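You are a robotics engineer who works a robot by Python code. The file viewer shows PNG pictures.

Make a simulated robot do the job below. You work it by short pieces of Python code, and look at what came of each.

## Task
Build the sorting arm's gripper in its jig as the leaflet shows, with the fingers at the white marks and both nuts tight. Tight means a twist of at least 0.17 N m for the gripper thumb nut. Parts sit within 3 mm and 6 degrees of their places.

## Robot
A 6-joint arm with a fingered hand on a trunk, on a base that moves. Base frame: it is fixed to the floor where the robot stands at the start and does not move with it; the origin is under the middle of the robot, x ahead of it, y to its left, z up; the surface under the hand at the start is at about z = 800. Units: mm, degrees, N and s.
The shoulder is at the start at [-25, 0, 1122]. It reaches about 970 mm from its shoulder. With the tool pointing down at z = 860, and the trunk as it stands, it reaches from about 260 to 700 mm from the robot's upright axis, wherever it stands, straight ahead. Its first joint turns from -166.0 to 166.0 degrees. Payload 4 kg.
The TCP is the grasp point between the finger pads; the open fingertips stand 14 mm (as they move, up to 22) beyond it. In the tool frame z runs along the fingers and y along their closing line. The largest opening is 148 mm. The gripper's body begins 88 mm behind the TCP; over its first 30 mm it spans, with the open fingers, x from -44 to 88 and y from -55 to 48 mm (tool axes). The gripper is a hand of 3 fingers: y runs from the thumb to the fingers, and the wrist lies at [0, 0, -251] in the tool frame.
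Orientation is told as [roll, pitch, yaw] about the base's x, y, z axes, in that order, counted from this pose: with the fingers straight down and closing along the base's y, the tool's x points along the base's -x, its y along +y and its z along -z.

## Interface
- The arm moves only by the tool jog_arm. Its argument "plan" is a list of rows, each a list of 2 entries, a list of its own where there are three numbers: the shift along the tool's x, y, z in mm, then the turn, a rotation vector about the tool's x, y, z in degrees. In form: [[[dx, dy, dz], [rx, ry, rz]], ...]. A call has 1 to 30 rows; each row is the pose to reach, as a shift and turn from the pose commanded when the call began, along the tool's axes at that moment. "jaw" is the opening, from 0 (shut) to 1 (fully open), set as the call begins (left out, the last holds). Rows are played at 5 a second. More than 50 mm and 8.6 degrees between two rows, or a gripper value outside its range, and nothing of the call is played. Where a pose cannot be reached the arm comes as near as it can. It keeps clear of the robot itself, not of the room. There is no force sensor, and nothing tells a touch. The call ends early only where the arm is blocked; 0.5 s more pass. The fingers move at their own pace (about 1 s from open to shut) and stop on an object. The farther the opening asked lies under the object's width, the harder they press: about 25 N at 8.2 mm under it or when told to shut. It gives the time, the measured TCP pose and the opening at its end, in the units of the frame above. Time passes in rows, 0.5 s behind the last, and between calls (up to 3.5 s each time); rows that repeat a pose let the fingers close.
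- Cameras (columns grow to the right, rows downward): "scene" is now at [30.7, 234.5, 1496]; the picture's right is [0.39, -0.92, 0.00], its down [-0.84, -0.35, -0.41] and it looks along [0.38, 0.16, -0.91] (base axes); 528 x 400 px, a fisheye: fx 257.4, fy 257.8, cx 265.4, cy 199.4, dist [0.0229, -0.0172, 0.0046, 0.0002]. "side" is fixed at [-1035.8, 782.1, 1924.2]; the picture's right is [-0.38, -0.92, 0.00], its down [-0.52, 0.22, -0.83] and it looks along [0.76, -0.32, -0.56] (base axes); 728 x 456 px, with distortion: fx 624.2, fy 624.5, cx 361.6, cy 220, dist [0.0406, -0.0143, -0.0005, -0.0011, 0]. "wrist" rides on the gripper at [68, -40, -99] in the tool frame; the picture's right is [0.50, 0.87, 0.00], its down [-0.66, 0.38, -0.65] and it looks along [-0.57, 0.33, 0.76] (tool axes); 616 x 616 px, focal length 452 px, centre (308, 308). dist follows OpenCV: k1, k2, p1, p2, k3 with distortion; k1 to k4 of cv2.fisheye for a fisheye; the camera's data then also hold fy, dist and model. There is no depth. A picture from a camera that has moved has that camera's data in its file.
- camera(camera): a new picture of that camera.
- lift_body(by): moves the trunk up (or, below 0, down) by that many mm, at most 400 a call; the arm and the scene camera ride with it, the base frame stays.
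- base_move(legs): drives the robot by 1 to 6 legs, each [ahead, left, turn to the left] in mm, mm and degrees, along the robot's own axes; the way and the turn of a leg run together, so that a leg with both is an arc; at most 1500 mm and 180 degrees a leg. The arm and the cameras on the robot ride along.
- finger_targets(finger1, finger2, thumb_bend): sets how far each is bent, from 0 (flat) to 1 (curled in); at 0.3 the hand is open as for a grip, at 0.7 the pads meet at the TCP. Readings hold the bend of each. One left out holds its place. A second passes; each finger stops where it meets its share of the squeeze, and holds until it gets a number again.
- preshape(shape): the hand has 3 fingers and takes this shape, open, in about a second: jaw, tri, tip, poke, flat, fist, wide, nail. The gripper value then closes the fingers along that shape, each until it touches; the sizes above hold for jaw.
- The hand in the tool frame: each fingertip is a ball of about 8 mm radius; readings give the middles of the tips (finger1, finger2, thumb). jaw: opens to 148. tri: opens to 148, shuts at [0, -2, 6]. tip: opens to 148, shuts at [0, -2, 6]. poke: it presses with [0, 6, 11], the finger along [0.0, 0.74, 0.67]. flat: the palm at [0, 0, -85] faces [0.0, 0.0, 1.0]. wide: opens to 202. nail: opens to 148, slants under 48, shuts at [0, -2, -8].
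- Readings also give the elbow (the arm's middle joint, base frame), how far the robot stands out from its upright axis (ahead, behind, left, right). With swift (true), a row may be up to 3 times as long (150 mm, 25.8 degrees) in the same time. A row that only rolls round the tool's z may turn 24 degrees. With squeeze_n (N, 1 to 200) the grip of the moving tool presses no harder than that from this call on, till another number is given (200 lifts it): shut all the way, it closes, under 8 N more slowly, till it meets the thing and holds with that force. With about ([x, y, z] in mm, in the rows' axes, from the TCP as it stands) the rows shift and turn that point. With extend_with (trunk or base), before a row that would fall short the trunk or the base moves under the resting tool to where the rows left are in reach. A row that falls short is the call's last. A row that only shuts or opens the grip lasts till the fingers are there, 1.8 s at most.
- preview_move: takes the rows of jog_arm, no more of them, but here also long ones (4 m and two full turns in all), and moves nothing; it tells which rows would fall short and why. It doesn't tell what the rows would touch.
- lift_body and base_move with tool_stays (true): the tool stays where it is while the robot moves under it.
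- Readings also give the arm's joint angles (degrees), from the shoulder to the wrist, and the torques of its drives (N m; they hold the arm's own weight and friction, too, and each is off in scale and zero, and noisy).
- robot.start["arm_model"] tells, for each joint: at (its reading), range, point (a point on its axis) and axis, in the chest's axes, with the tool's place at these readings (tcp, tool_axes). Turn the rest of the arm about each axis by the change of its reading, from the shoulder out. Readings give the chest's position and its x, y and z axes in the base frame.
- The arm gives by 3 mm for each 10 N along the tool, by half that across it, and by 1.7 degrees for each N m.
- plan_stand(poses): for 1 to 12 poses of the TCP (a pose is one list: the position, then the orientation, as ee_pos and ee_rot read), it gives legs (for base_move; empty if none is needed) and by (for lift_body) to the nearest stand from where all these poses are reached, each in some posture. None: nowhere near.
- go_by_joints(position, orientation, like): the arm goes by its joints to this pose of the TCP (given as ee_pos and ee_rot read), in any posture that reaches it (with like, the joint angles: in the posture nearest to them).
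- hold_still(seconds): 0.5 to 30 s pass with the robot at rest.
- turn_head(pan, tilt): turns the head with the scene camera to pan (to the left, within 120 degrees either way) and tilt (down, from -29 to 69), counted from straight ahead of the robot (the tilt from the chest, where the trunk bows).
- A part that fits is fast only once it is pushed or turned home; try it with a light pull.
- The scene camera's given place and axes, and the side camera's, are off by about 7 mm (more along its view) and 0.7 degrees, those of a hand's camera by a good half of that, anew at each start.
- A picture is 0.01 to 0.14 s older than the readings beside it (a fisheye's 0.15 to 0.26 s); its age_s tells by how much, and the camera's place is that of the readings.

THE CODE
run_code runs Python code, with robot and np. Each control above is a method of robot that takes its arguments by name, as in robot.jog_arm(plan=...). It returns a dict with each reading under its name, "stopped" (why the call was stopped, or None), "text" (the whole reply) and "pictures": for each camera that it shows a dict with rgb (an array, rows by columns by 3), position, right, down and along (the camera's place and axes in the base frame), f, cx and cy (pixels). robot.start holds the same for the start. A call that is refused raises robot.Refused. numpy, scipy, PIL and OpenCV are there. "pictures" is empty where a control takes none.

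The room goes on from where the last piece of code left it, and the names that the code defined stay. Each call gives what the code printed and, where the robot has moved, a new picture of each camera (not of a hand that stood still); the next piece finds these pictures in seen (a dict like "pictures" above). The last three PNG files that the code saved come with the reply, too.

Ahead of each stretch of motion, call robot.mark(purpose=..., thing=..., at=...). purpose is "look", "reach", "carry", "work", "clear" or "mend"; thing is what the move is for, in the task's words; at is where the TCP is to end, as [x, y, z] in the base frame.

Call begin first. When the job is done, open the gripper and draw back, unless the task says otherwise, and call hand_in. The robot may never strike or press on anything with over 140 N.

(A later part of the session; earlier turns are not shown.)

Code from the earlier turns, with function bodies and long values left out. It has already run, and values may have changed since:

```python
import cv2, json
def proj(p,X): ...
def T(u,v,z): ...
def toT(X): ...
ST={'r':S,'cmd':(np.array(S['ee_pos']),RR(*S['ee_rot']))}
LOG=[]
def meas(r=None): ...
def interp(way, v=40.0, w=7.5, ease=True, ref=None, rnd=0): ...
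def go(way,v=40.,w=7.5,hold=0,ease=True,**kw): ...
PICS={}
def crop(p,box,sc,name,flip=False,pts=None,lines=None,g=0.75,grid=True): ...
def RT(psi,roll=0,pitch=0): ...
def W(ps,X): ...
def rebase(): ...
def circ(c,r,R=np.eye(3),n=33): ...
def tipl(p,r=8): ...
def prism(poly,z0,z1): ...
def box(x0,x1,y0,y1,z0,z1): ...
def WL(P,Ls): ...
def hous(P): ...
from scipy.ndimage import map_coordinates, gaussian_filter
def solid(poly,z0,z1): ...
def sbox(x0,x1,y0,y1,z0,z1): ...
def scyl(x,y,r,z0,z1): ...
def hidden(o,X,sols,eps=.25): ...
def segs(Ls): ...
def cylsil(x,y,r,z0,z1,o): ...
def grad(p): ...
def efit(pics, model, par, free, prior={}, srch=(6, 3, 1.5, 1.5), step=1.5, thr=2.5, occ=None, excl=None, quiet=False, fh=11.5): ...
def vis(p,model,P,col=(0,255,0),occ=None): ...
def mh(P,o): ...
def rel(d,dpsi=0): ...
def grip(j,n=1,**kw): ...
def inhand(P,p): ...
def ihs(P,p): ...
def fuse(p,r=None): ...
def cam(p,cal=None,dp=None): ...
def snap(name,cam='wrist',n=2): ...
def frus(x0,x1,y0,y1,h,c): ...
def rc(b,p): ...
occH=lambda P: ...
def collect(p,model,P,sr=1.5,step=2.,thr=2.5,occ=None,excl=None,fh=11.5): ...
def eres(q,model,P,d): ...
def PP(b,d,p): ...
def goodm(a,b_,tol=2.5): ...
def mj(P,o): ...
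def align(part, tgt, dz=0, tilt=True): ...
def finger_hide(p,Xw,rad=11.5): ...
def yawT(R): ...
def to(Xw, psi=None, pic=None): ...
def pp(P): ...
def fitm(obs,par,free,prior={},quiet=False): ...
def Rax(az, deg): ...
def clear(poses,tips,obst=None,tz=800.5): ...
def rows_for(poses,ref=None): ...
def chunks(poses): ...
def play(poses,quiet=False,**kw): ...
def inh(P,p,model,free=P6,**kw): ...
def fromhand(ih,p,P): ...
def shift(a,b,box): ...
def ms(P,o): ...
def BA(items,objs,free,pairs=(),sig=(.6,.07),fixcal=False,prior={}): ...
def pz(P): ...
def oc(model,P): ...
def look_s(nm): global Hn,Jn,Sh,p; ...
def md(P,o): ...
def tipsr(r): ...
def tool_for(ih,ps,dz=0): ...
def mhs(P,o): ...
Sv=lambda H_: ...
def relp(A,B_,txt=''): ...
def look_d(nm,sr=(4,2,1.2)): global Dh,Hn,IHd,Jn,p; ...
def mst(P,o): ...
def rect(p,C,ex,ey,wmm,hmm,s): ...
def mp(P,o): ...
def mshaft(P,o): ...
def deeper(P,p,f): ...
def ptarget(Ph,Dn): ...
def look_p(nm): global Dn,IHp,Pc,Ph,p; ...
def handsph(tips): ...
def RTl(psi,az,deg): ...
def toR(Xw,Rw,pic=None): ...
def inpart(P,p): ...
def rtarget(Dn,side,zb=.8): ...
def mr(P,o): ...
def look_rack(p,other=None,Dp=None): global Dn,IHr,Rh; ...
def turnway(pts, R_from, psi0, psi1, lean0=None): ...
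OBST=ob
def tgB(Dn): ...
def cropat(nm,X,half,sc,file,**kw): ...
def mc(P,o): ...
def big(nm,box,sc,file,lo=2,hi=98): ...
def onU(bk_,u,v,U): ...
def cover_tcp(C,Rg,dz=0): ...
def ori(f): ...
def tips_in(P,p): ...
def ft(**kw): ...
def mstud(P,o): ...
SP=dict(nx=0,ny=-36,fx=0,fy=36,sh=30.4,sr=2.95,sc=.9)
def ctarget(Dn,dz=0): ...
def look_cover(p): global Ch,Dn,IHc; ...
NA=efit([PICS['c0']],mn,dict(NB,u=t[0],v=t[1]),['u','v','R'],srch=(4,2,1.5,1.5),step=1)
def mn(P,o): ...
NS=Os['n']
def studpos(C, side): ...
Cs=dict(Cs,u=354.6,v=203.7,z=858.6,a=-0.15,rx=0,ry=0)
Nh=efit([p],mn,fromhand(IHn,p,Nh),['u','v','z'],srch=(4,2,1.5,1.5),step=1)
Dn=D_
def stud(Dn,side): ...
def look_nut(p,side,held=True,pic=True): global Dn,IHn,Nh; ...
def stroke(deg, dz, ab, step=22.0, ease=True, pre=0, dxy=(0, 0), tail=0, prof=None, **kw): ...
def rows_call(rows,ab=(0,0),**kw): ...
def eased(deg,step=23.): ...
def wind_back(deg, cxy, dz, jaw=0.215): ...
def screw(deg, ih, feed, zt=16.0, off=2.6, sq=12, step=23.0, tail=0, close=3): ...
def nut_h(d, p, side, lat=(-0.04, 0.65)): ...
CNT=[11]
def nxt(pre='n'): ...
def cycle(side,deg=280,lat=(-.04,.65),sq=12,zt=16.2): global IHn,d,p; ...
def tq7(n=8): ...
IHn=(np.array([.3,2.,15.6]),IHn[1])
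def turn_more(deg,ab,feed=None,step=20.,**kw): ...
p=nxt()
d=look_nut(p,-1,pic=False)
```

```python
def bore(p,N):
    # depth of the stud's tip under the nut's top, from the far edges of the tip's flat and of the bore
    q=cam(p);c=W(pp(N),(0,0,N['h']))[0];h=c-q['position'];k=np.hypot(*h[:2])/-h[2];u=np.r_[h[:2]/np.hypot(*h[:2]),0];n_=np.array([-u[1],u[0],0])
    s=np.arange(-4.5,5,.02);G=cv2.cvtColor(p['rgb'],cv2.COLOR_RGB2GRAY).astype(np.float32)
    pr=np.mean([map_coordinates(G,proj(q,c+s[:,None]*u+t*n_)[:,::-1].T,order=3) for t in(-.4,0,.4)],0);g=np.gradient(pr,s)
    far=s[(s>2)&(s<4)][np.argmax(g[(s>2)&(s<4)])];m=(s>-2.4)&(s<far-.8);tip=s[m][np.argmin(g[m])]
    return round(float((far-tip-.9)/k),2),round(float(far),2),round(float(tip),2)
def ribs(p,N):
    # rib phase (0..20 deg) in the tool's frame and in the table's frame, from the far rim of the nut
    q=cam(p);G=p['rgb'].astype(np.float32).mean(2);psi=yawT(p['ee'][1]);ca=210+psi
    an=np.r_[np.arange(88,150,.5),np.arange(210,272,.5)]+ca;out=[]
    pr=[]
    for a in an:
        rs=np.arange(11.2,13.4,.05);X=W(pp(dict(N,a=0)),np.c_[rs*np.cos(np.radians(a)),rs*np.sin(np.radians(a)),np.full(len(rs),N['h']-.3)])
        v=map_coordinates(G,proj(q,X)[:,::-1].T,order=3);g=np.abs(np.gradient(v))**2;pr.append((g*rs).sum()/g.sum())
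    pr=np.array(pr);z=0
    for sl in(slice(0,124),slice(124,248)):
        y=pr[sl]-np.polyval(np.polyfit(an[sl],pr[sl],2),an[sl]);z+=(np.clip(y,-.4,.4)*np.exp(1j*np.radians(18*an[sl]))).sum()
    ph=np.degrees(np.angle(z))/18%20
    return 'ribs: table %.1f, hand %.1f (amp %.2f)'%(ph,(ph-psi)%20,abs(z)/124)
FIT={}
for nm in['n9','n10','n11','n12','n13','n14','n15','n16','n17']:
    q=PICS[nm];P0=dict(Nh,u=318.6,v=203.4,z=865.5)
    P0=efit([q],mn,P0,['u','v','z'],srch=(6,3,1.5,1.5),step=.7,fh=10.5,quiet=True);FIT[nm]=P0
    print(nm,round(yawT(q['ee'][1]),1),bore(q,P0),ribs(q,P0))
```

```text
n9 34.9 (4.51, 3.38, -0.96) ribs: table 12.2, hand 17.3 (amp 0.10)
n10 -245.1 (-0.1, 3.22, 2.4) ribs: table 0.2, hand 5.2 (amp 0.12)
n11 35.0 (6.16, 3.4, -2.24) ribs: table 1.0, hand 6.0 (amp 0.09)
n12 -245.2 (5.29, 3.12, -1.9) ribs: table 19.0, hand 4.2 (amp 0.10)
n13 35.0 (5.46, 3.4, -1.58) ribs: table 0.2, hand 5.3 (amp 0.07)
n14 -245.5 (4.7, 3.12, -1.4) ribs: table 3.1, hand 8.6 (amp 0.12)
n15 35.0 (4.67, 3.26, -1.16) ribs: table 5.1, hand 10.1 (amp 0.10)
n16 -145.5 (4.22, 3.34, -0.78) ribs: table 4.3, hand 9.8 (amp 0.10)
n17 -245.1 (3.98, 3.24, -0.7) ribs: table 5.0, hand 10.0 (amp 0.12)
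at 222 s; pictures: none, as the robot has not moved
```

```python
r=wind_back(280,IHn[0][:2],-.3)
p=nxt();d=look_nut(p,-1,held=False,pic=False);print(bore(p,Nh),ribs(p,Nh))
r=screw(90,IHn[0],.2,zt=16.6,off=1.2)
p=nxt();IHn=(np.array([.1,1.2,15.8]),IHn[1]);d=look_nut(p,-1,pic=False);print(bore(p,Nh),ribs(p,Nh))
crop(cam(p),(250,210,380,330),8,'c.png',g=.5)
```

```text
t 225.6 pos [205.5, 315.5, 880.9] T [317.5 202.4 880.9] rot [0.2, 0.0, 59.7] gap 31.7 stopped None
  q [20.4, 20.1, 0.0, 130.3, 7.5, 22.6, -153.1] tau [0.45, -14.13, 0.28, -2.08, 0.08, 0.22, 0.04] base [-141.4, 303.6, 23.8] chest [-192.4, 281.1, 1125.7]
  tips [[20.5, 11.8, 5.6], [-21.5, 10.5, 6.2], [0.0, -24.1, 6.5]] bend [0.61, 0.62, 0.61]
u=317.76(0.07), v=203.76(0.13), z=864.19(0.21) | n 159 med 0.30
u=353.89(0.04), v=203.92(0.02), z=841.96(0.09), a=-89.11(0.03) | n 286 med 0.23
in hand [-0.11, 0.34, 16.7] nut from stud tip [-0.24, 1.0, -8.17] tips z [11.1, 10.6, 10.1]
(4.03, 3.36, -0.62) ribs: table 4.3, hand 9.0 (amp 0.09)
t 228.3 pos [205.7, 315.7, 879.2] T [317.7 202.5 879.2] rot [0.2, -0.1, -30.5] gap 20.4 stopped None
  q [20.5, 20.1, 0.0, 130.7, 7.8, 21.9, -63.3] tau [1.17, -13.98, 0.43, -1.86, 0.17, 0.14, 0.13] base [-141.4, 303.6, 23.8] chest [-192.4, 281.2, 1125.6]
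  tips [[16.7, 7.2, 5.9], [-15.1, 10.0, 5.1], [-0.8, -16.3, 4.5]] bend [0.65, 0.65, 0.65]
u=318.67(0.15), v=203.92(0.08), z=862.95(0.23) | n 79 med 0.18
u=354.45(0.10), v=203.76(0.07), z=841.43(0.13), a=-89.82(0.09) | n 100 med 0.20
in hand [-0.02, 1.42, 16.45] nut from stud tip [0.12, 0.87, -8.88] tips z [10.6, 11.4, 11.9]
(3.89, 3.36, -0.54) ribs: table 4.6, hand 19.6 (amp 0.10)
at 228 s; pictures: scene, wrist, side, c.png
```

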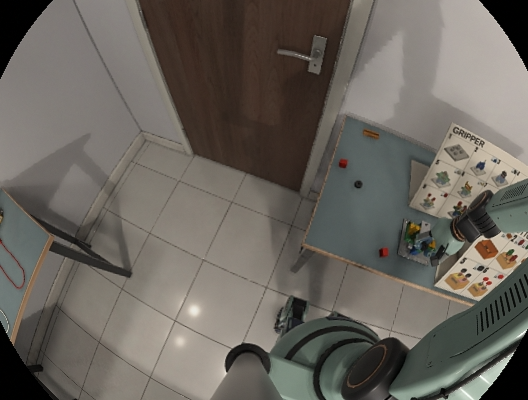

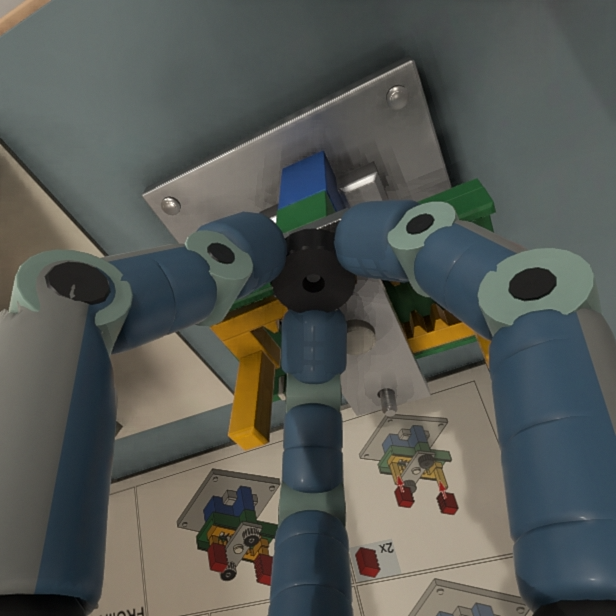

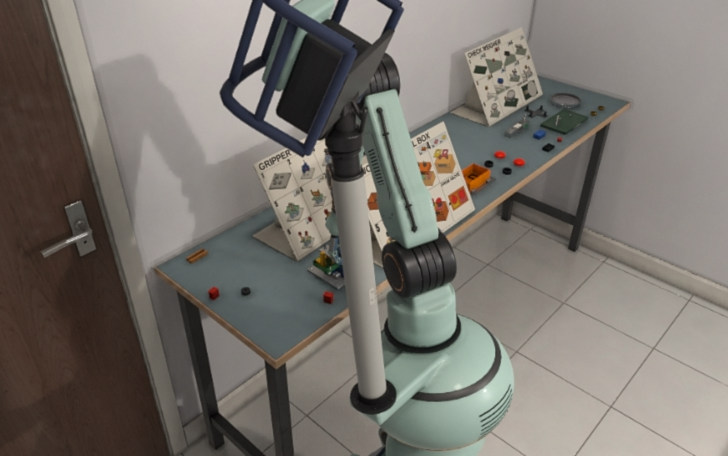

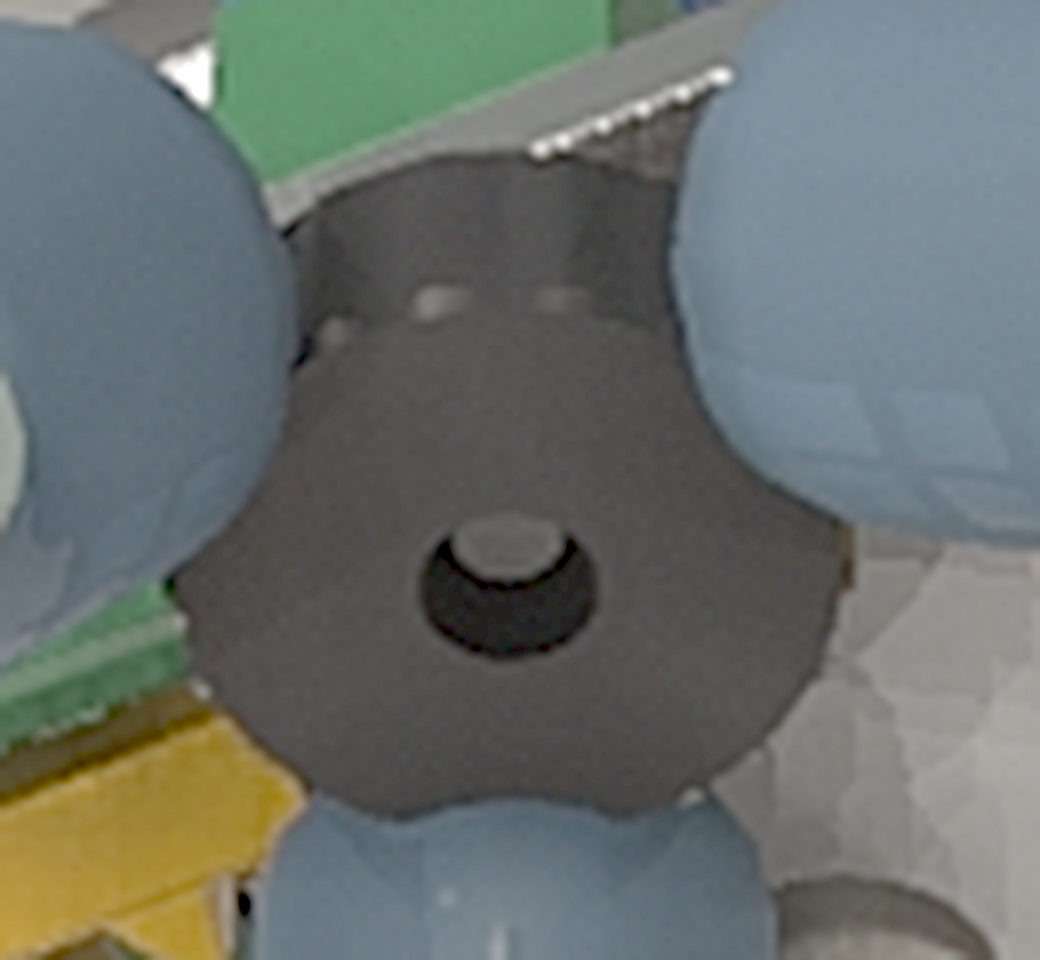

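```python
rows=[(np.array([0,0,.3]),np.zeros(3)),(np.array([0,0,.6]),np.zeros(3))]+[(np.array([0,0,.6+.4*f]),np.array([0,0,30*f])) for f in(.2,.45,.72,1)]
r=rows_call(rows,IHn[0][:2],jaw=0,squeeze_n=25)
p=nxt();d=look_nut(p,-1,pic=False);print(bore(p,Nh),ribs(p,Nh))
crop(cam(p),(250,210,380,330),8,'c.png',g=.5)
t7=np.array([x['joint torques'][6] for x in LOG[:-3]]);print('joint 7 zero %.3f sd %.3f'%(t7.mean(),t7.std()))
```

```text
t 230.1 pos [205.2, 316.5, 878.3] T [317.6 203.5 878.3] rot [0.3, 0.3, -60.6] gap 21.1 stopped None
  q [20.7, 20.2, 0.0, 130.7, 8.6, 21.8, -34.3] tau [0.97, -14.87, 0.35, -2.22, 0.1, -0.15, 0.23] base [-141.4, 303.6, 23.8] chest [-192.6, 281.3, 1125.7]
  tips [[15.8, 7.3, 5.2], [-15.2, 8.8, 5.1], [0.0, -14.5, 4.2]] bend [0.65, 0.65, 0.65]
u=319.04(0.12), v=203.81(0.15), z=863.13(0.26) | n 69 med 0.20
u=354.98(0.05), v=203.57(0.02), z=841.26(0.09), a=-90.24(0.03) | n 318 med 0.28
in hand [-0.02, 1.72, 15.38] nut from stud tip [-0.04, 0.69, -8.52] tips z [10.3, 10.3, 11.1]
(3.54, 3.24, -0.4) ribs: table 16.6, hand 1.5 (amp 0.08)
joint 7 zero 0.023 sd 0.038
at 230 s; pictures: scene, wrist, side, c.png
```

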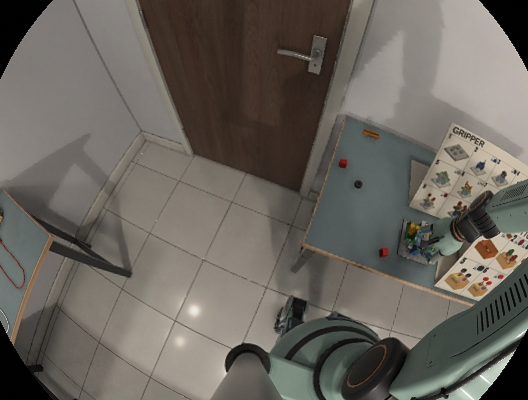

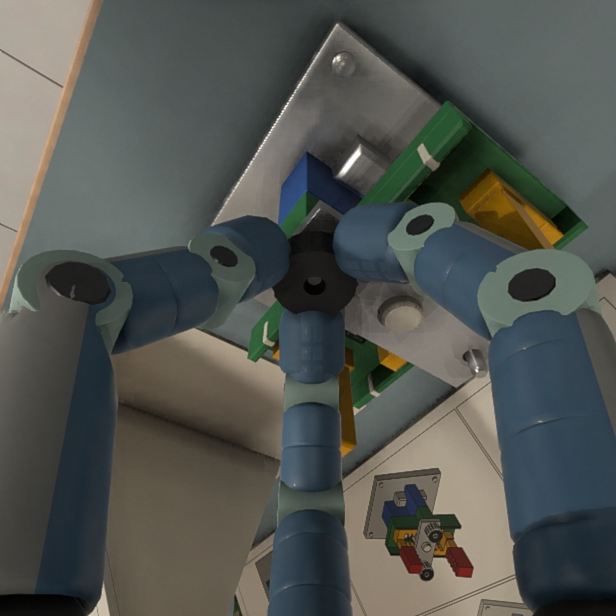

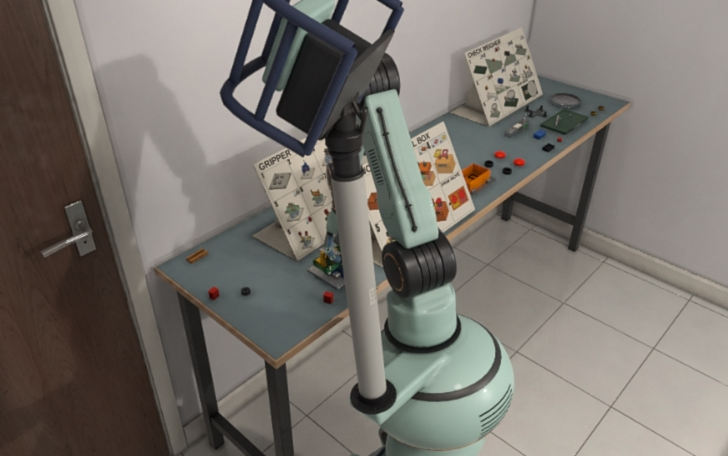

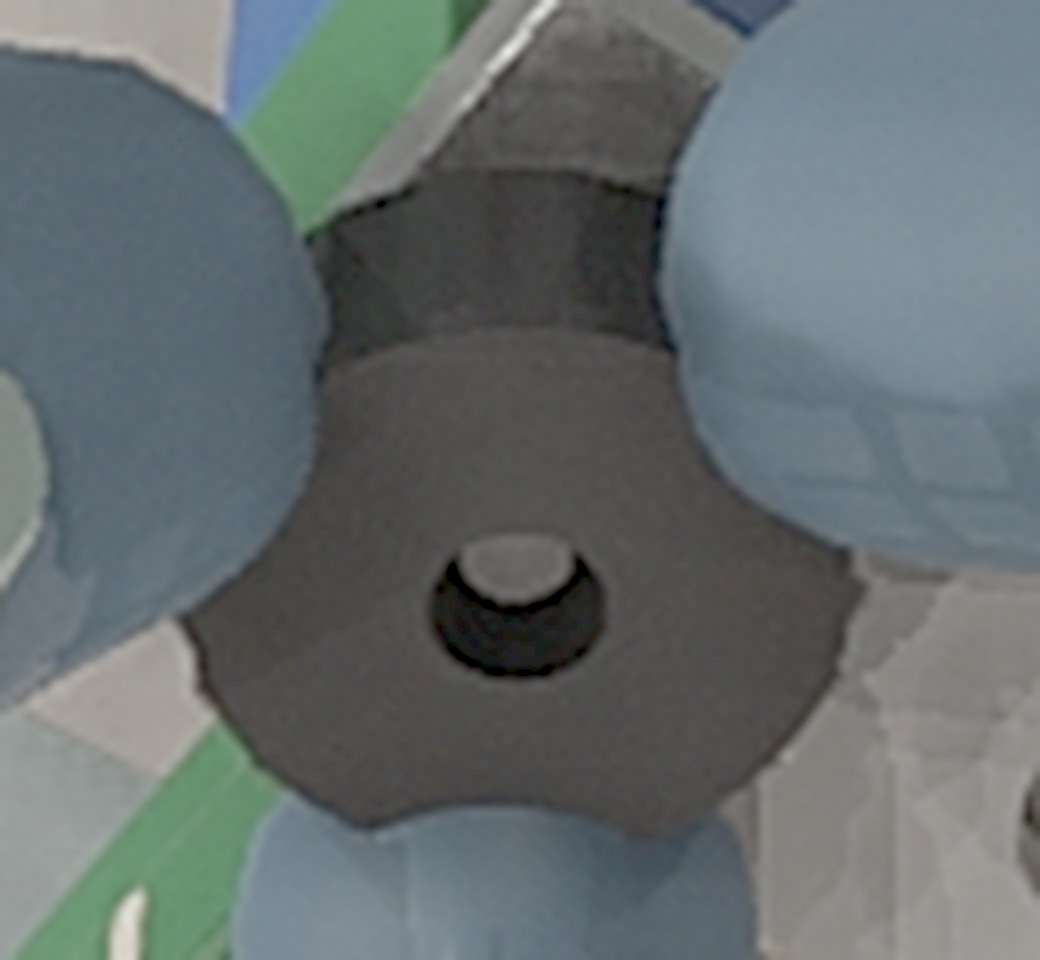

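```python
r=rows_call([(np.zeros(3),np.array([0,0,26*f])) for f in(.2,.45,.72,1)],IHn[0][:2])
p=nxt();d=look_nut(p,-1,pic=False);print(bore(p,Nh),ribs(p,Nh))
crop(cam(p),(250,210,380,330),8,'c.png',g=.5)
```

```text
t 231.3 pos [203.5, 316.8, 878.9] T [316.2 204.4 878.9] rot [0.3, 0.2, -86.6] gap 21.2 stopped None
  q [20.3, 20.1, 0.0, 130.7, 7.8, 21.8, -7.1] tau [0.71, -14.67, 0.39, -1.75, 0.23, 0.06, 0.28] base [-141.4, 303.6, 23.8] chest [-192.5, 281.2, 1125.7]
  tips [[15.2, 8.1, 5.0], [-15.2, 8.8, 5.1], [0.0, -14.5, 4.2]] bend [0.65, 0.65, 0.65]
u=319.02(0.06), v=203.78(0.18), z=863.69(0.25) | n 74 med 0.16
u=355.00(0.04), v=203.55(0.03), z=841.89(0.10), a=-90.26(0.03) | n 278 med 0.27
in hand [-0.34, 1.92, 15.49] nut from stud tip [-0.08, 0.67, -8.6] tips z [10.6, 10.4, 11.2]
(3.8, 3.3, -0.56) ribs: table 10.6, hand 1.5 (amp 0.09)
at 231 s; pictures: scene, wrist, side, c.png
```

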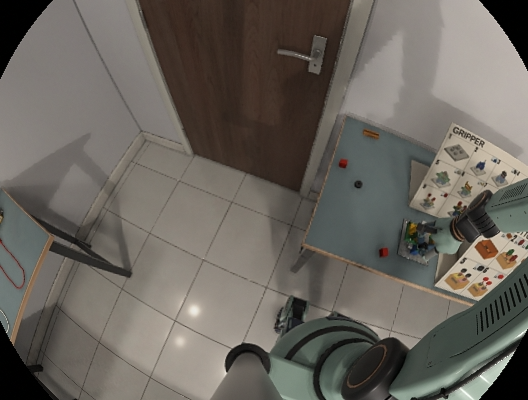

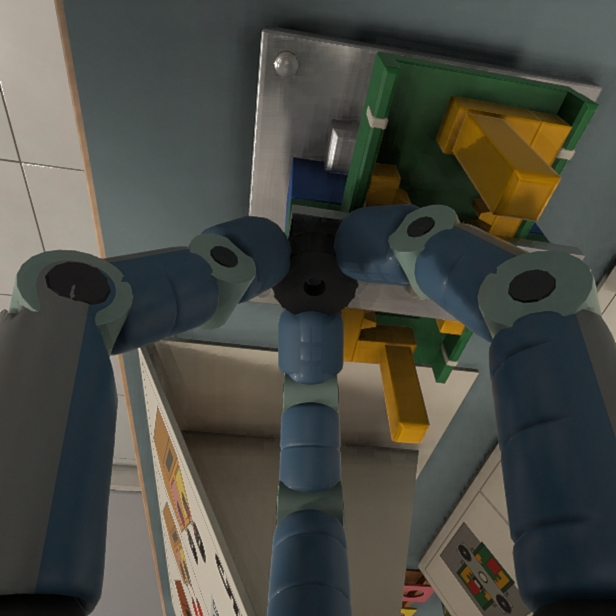

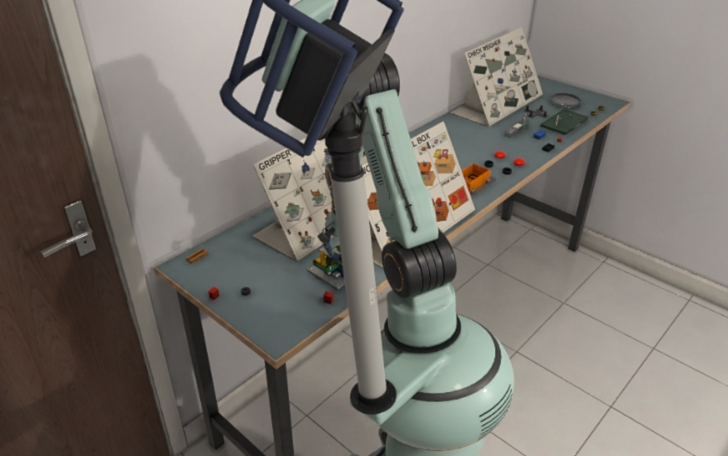

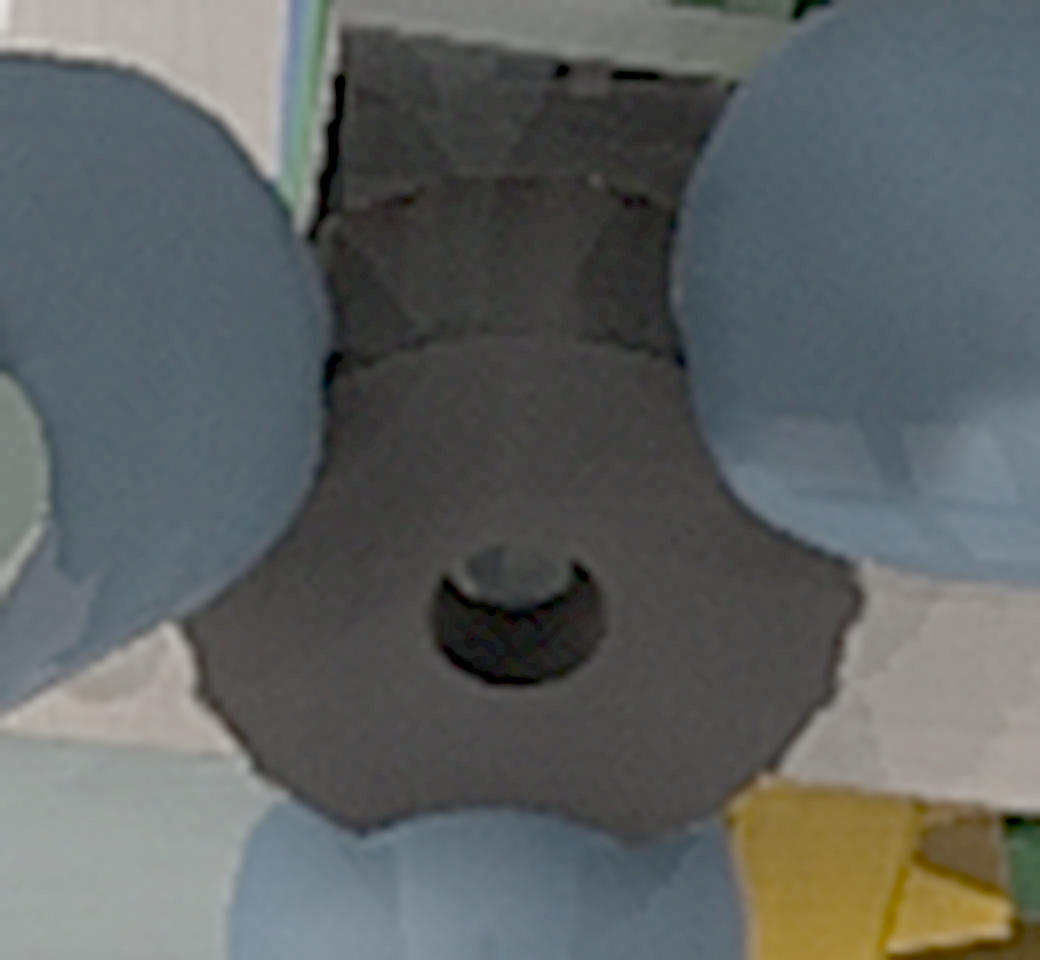

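```python
r=rows_call([(np.zeros(3),np.array([0,0,12*f])) for f in(.5,1)],IHn[0][:2])
p=nxt();d=look_nut(p,-1,pic=False);print(bore(p,Nh),ribs(p,Nh))
```

```text
t 232.1 pos [205.2, 318.0, 879.7] T [318.2 204.8 879.7] rot [0.2, 0.1, -98.5] gap 20.9 stopped None
  q [20.2, 20.1, 0.0, 130.7, 7.6, 21.8, 4.9] tau [0.42, -14.46, 0.28, -2.61, 0.37, -0.17, 0.31] base [-141.5, 303.6, 23.8] chest [-192.6, 281.2, 1125.6]
  tips [[15.2, 8.1, 5.0], [-15.2, 8.8, 5.1], [0.0, -14.5, 4.2]] bend [0.65, 0.65, 0.65]
u=319.61(0.07), v=203.95(0.21), z=864.61(0.30) | n 79 med 0.30
u=355.26(0.04), v=203.57(0.03), z=842.21(0.09), a=-90.19(0.04) | n 266 med 0.29
in hand [-0.07, 1.78, 15.04] nut from stud tip [0.24, 0.86, -8.0] tips z [10.1, 9.9, 10.8]
(3.7, 3.22, -0.56) ribs: table 16.2, hand 19.0 (amp 0.07)
at 232 s; pictures: scene, wrist, side
```

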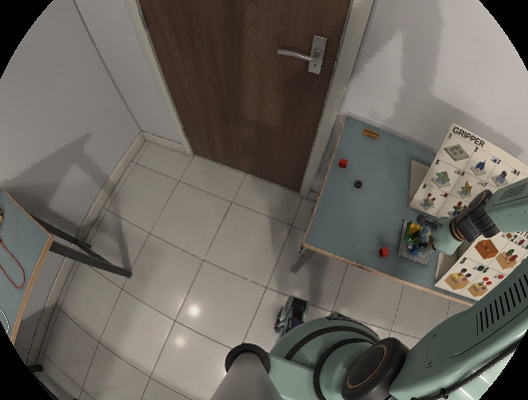

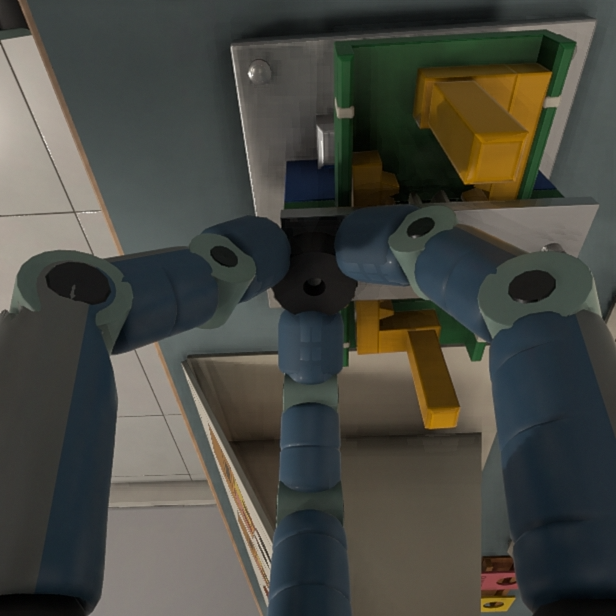

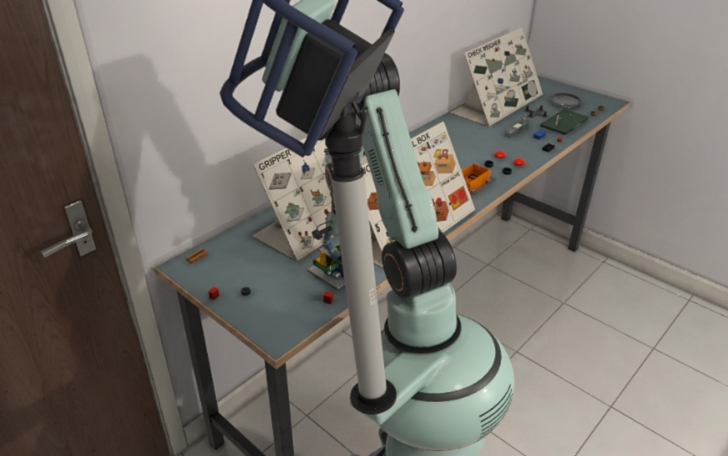

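```python
NN=dict(Nh,u=318.8,v=203.7,z=863.4);NOCC=oc(mn,NN);HELD=None
e=toT(meas()[0])
robot.mark(purpose='clear',thing='gripper thumb nut',at=T(e[0],e[1],e[2]+36).tolist())
r=play([ST['cmd'],rel((0,0,3))]+interp([rel((0,0,18)),rel((-2,4,38))],v=14,ease=False),jaw=0.215,squeeze_n=12)
p=nxt();Nh=NN;d=look_nut(p,-1,held=False,pic=False)
crop(cam(p),(170,20,570,380),2.8,'a.png')
PS0=18.
psi0=yawT(ST['cmd'][1])
way=turnway([(322,245,926,.14),(352,310,922,.4),(420,388,888,.74),(455,423,862,.92),(NA['u'],NA['v'],846,1)],ST['cmd'][1],psi0,PS0)
ps=interp(way,v=40,w=8.2);print(len(ps),psi0)
clear(ps,tipsr(31))
robot.mark(purpose='reach',thing='gripper thumb nut',at=T(NA['u'],NA['v'],817).tolist())
r=play(ps,jaw=0.3)
p=snap('m1');ST['pic']=p
N1=efit([p],mn,dict(NS,u=NA['u'],v=NA['v']),['u','v'],srch=(10,5,2,1.5),step=1)
N1z=efit([p],mn,N1,['u','v','z'],srch=(2,1.5),step=1)
cropat('m1',T(NA['u'],NA['v'],808),70,7,'b.png',lines=vis(p,mn,N1),g=.6)
```

```text
t 234.1 pos [200.6, 320.3, 918.3] T [315.  208.8 918.3] rot [0.4, 0.2, -98.7] gap 32.9 stopped None
  q [20.2, 14.1, 0.0, 130.9, 6.1, 27.5, 7.0] tau [-0.33, -12.82, 0.26, -2.19, 0.01, 0.22, 0.08] base [-141.4, 303.6, 23.8] chest [-192.8, 281.2, 1125.6]
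  tips [[20.3, 11.2, 5.8], [-19.4, 11.8, 6.6], [0.4, -23.3, 5.4]] bend [0.62, 0.62, 0.61]
u=319.04(0.03), v=203.89(0.15), z=863.37(0.28) | n 160 med 0.21
u=355.07(0.04), v=203.54(0.04), z=841.73(0.14), a=-90.18(0.04) | n 269 med 0.31
in hand [-1.76, 5.04, 54.4] nut from stud tip [-0.13, 0.83, -8.76] tips z [48.7, 47.8, 48.9]
19 -123.0335735846694
{'table': (29.5, 18), 'padA': (29.1, 18), 'nutA': (21.5, 18), 'studF': (57.5, 0), 'studN': (34.6, 0), 'postA': (29.9, 0), 'postB': (9.7, 0), 'leafC': (45.8, 0)}
t 238.3 pos [242.6, 582.2, 844.2] T [461.4 430.  844.2] rot [-0.1, 0.1, 42.2] gap 46.4 stopped None
  q [-11.7, 35.7, 0.0, 104.5, -3.2, 32.3, -94.1] tau [-1.28, -18.68, 0.26, -2.5, 0.11, 0.14, 0.06] base [-141.4, 303.6, 23.8] chest [-192.4, 281.1, 1125.7]
  tips [[25.5, 15.0, 5.7], [-25.7, 15.8, 6.1], [0.3, -30.3, 4.9]] bend [0.58, 0.58, 0.57]
u=463.44(0.04), v=429.96(0.04) | n 132 med 0.29
u=463.64(0.13), v=430.27(0.16), z=799.51(0.37) | n 130 med 0.30
at 238 s; pictures: scene, wrist, side, a.png, b.png
```

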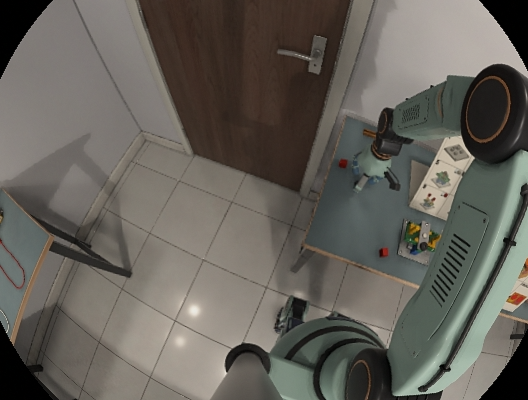

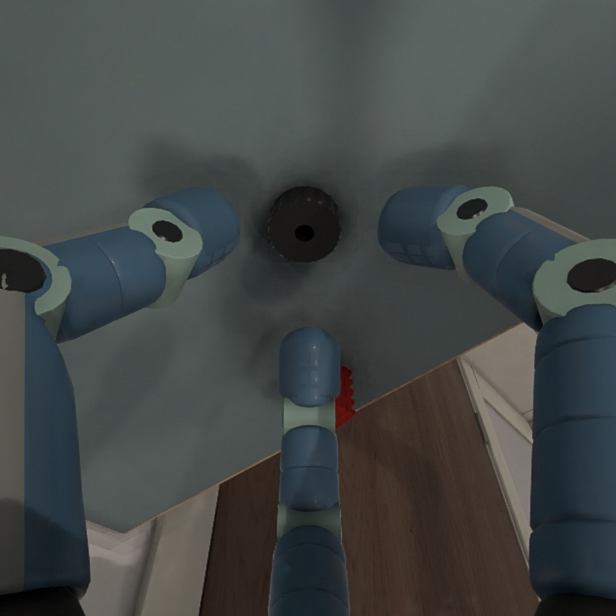

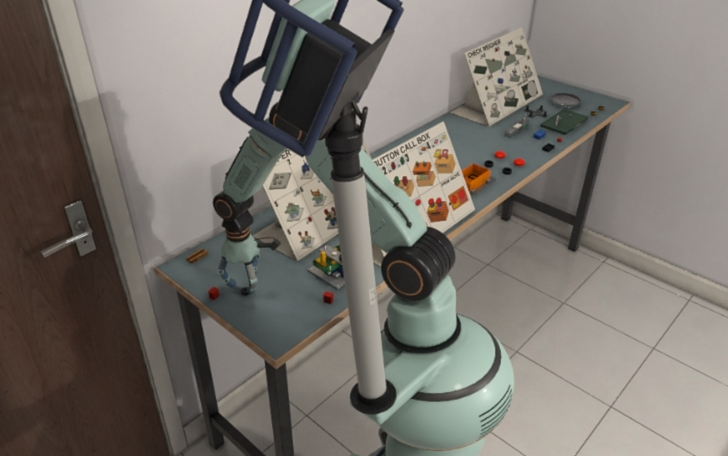

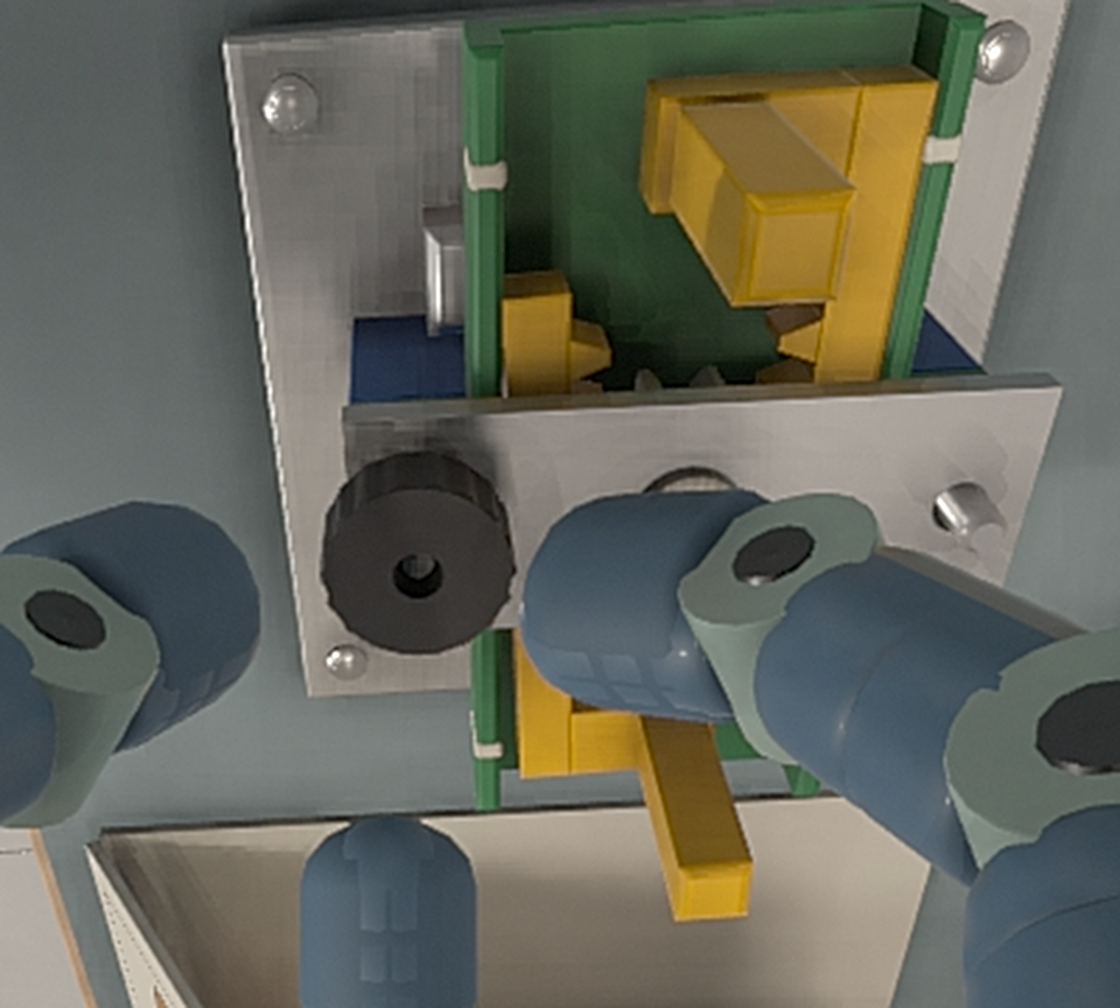

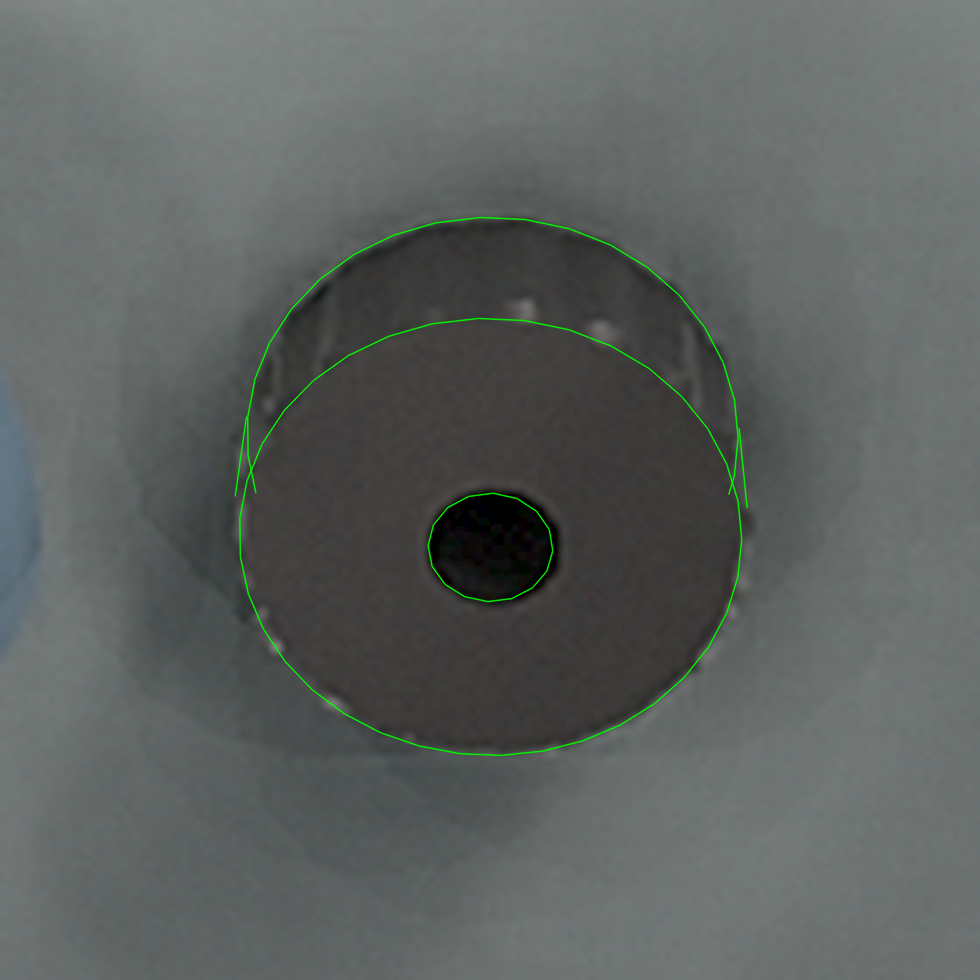

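```python
w1=to(T(N1['u'],N1['v'],833),PS0);w2=to(T(N1['u'],N1['v'],816.6),PS0)
go([w1,w2],v=11)
p=snap('m2');ST['pic']=p
N2=efit([p],mn,N1,['u','v','z'],srch=(6,3,1.5,1.5),step=1)
print(inpart(N2,p),tips_in(N2,p).tolist())
```

```text
t 239.5 pos [246.7, 583.2, 816.2] T [465.6 429.2 816.2] rot [0.4, 0.3, 42.6] gap 46.4 stopped None
  q [-11.2, 39.5, 0.0, 103.2, -2.3, 29.9, -95.7] tau [-1.72, -19.93, 0.31, -2.28, 0.04, 0.14, 0.06] base [-141.4, 303.6, 23.8] chest [-192.4, 281.1, 1125.6]
  tips [[25.5, 15.0, 5.7], [-25.7, 15.8, 6.1], [0.3, -30.3, 4.9]] bend [0.58, 0.58, 0.57]
u=463.62(0.10), v=430.17(0.12), z=800.51(0.22) | n 133 med 0.29
[ 1.2 -0.6 10.7] [[-27.7, 5.7, 10.7], [20.7, 22.4, 10.1], [10.4, -29.5, 11.1]]
at 240 s; pictures: scene, wrist, side
```

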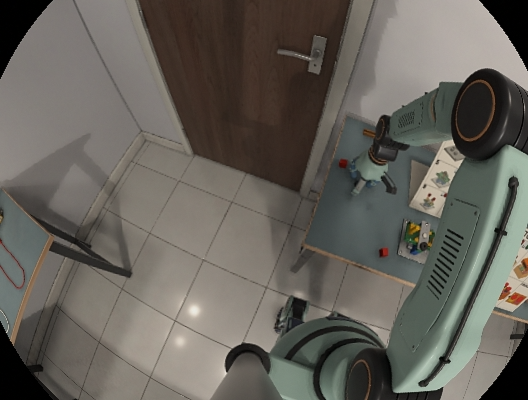

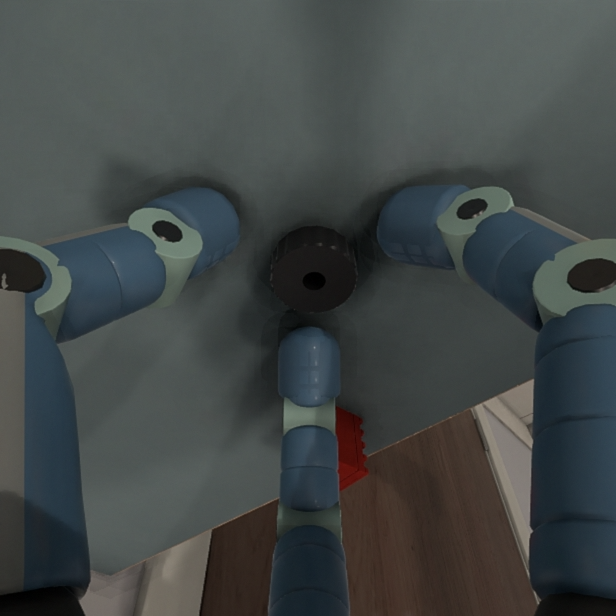

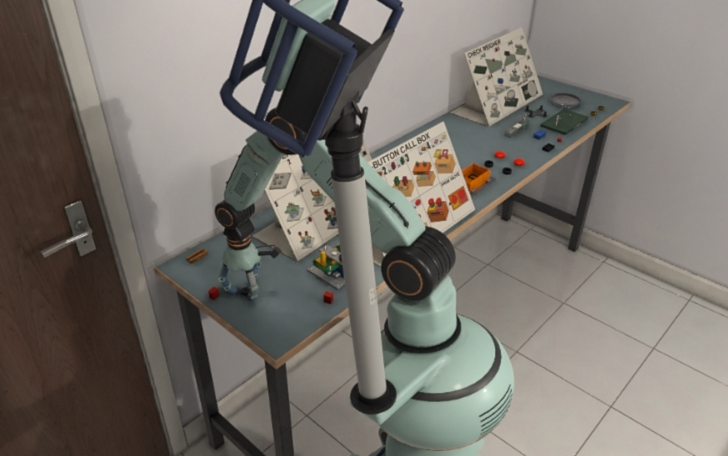

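```python
r=play([rel((-.7,.2,.1))]*4,jaw=0,squeeze_n=12)
p=snap('m3');ST['pic']=p
Nh=efit([p],mn,N2,['u','v','z'],srch=(6,3,1.5,1.5),step=.7,fh=10.5);IHn=inhand(Nh,p);print(ihs(Nh,p),tips_in(Nh,p).tolist())
assert np.hypot(*IHn[0][:2])<4.5 and 14<IHn[0][2]<18
s_=stud(Dn,1);Xs=T(s_['u'],s_['v'],s_['z'])
R_=to(Xs,PS0)[1];pe=Xs+[0,0,22]-RT(PS0)@IHn[0];te=toT(pe);print(te)
e=toT(ST['cmd'][0])
way=[(T(e[0],e[1],832),ST['cmd'][1],10),(T(e[0]-6,e[1]-28,868),R_,28),(T(430,325,910),R_,38),(T(402,245,918),R_,36),(T(te[0]+2,te[1]+5,te[2]+2),R_,22),(T(te[0],te[1],te[2]),R_,10)]
ps=interp(way);print(len(ps))
OBST.pop('nutA',None);OBST['nutN']=(318.8,203.7,12.5,876.5);HELD=np.array([[0,2.5,9,13]])
clear(ps[2:],tipsr(18))
robot.mark(purpose='carry',thing='gripper thumb nut',at=(pe-[0,0,26]).tolist())
r=play(ps)
p=snap('m4');ST['pic']=p
d=look_nut(p,1)
S_=efit([p],mstud,dict(Dn,**SP),['fx','fy'],srch=(4,2,1.5,1.5),step=.5,occ=oc(mn,Nh)+oc(mc,Cs)+NOCC,prior={'fx':(0,1),'fy':(36,1)})
cropat('m4',Xs,50,10,'b.png',lines=vis(p,mstud,S_,(255,0,255),occ=oc(mn,Nh)+oc(mc,Cs)),g=.65)
```

```text
t 241.7 pos [244.3, 582.8, 817.0] T [463.2 429.8 817. ] rot [0.4, 0.2, 42.6] gap 23.0 stopped None
  q [-11.3, 39.3, 0.0, 103.5, -2.4, 29.7, -95.6] tau [-1.32, -19.39, 0.32, -2.44, 0.06, 0.18, 0.01] base [-141.4, 303.6, 23.8] chest [-192.4, 281.1, 1125.6]
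  tips [[14.9, 9.9, 5.0], [-14.9, 8.7, 5.8], [-0.1, -17.6, 4.6]] bend [0.66, 0.65, 0.64]
u=463.74(0.12), v=429.30(0.16), z=801.33(0.28) | n 87 med 0.32
(array([-0.1, -0.7, 15.3]), array([-18.2,  -0.1,  -0.4])) [[-17.5, 5.3, 10.5], [11.2, 13.5, 9.6], [5.3, -16.1, 10.6]]
[390.8 204.5 909.5]
12
{'table': (29.2, 0), 'padA': (54.5, 0), 'studF': (16.5, 9), 'studN': (49.9, 9), 'postA': (32.3, 9), 'postB': (15.0, 7), 'nutN': (39.6, 9), 'leafC': (25.5, 9)}
t 244.5 pos [272.5, 348.9, 909.1] T [392.3 205.2 909.1] rot [0.0, -0.2, 42.1] gap 22.8 stopped None
  q [17.0, 22.3, 0.0, 116.9, 4.3, 33.3, -128.8] tau [0.03, -15.58, 0.28, -2.64, 0.01, 0.12, 0.05] base [-141.4, 303.6, 23.8] chest [-192.5, 281.2, 1125.6]
  tips [[14.3, 9.4, 5.3], [-15.0, 8.7, 4.8], [-0.1, -17.6, 4.6]] bend [0.66, 0.65, 0.63]
u=392.58(0.12), v=204.10(0.13), z=893.93(0.24) | n 85 med 0.29
u=354.20(0.03), v=203.45(0.03), z=841.24(0.10), a=-90.12(0.04) | n 230 med 0.27
in hand [-0.51, -0.65, 15.84] nut from stud tip [2.32, 0.23, 22.29] tips z [10.5, 11.1, 11.2]
fx=-0.40(0.07), fy=36.50(0.06) | n 72 med 0.21
at 244 s; pictures: scene, wrist, side, a.png, b.png
```

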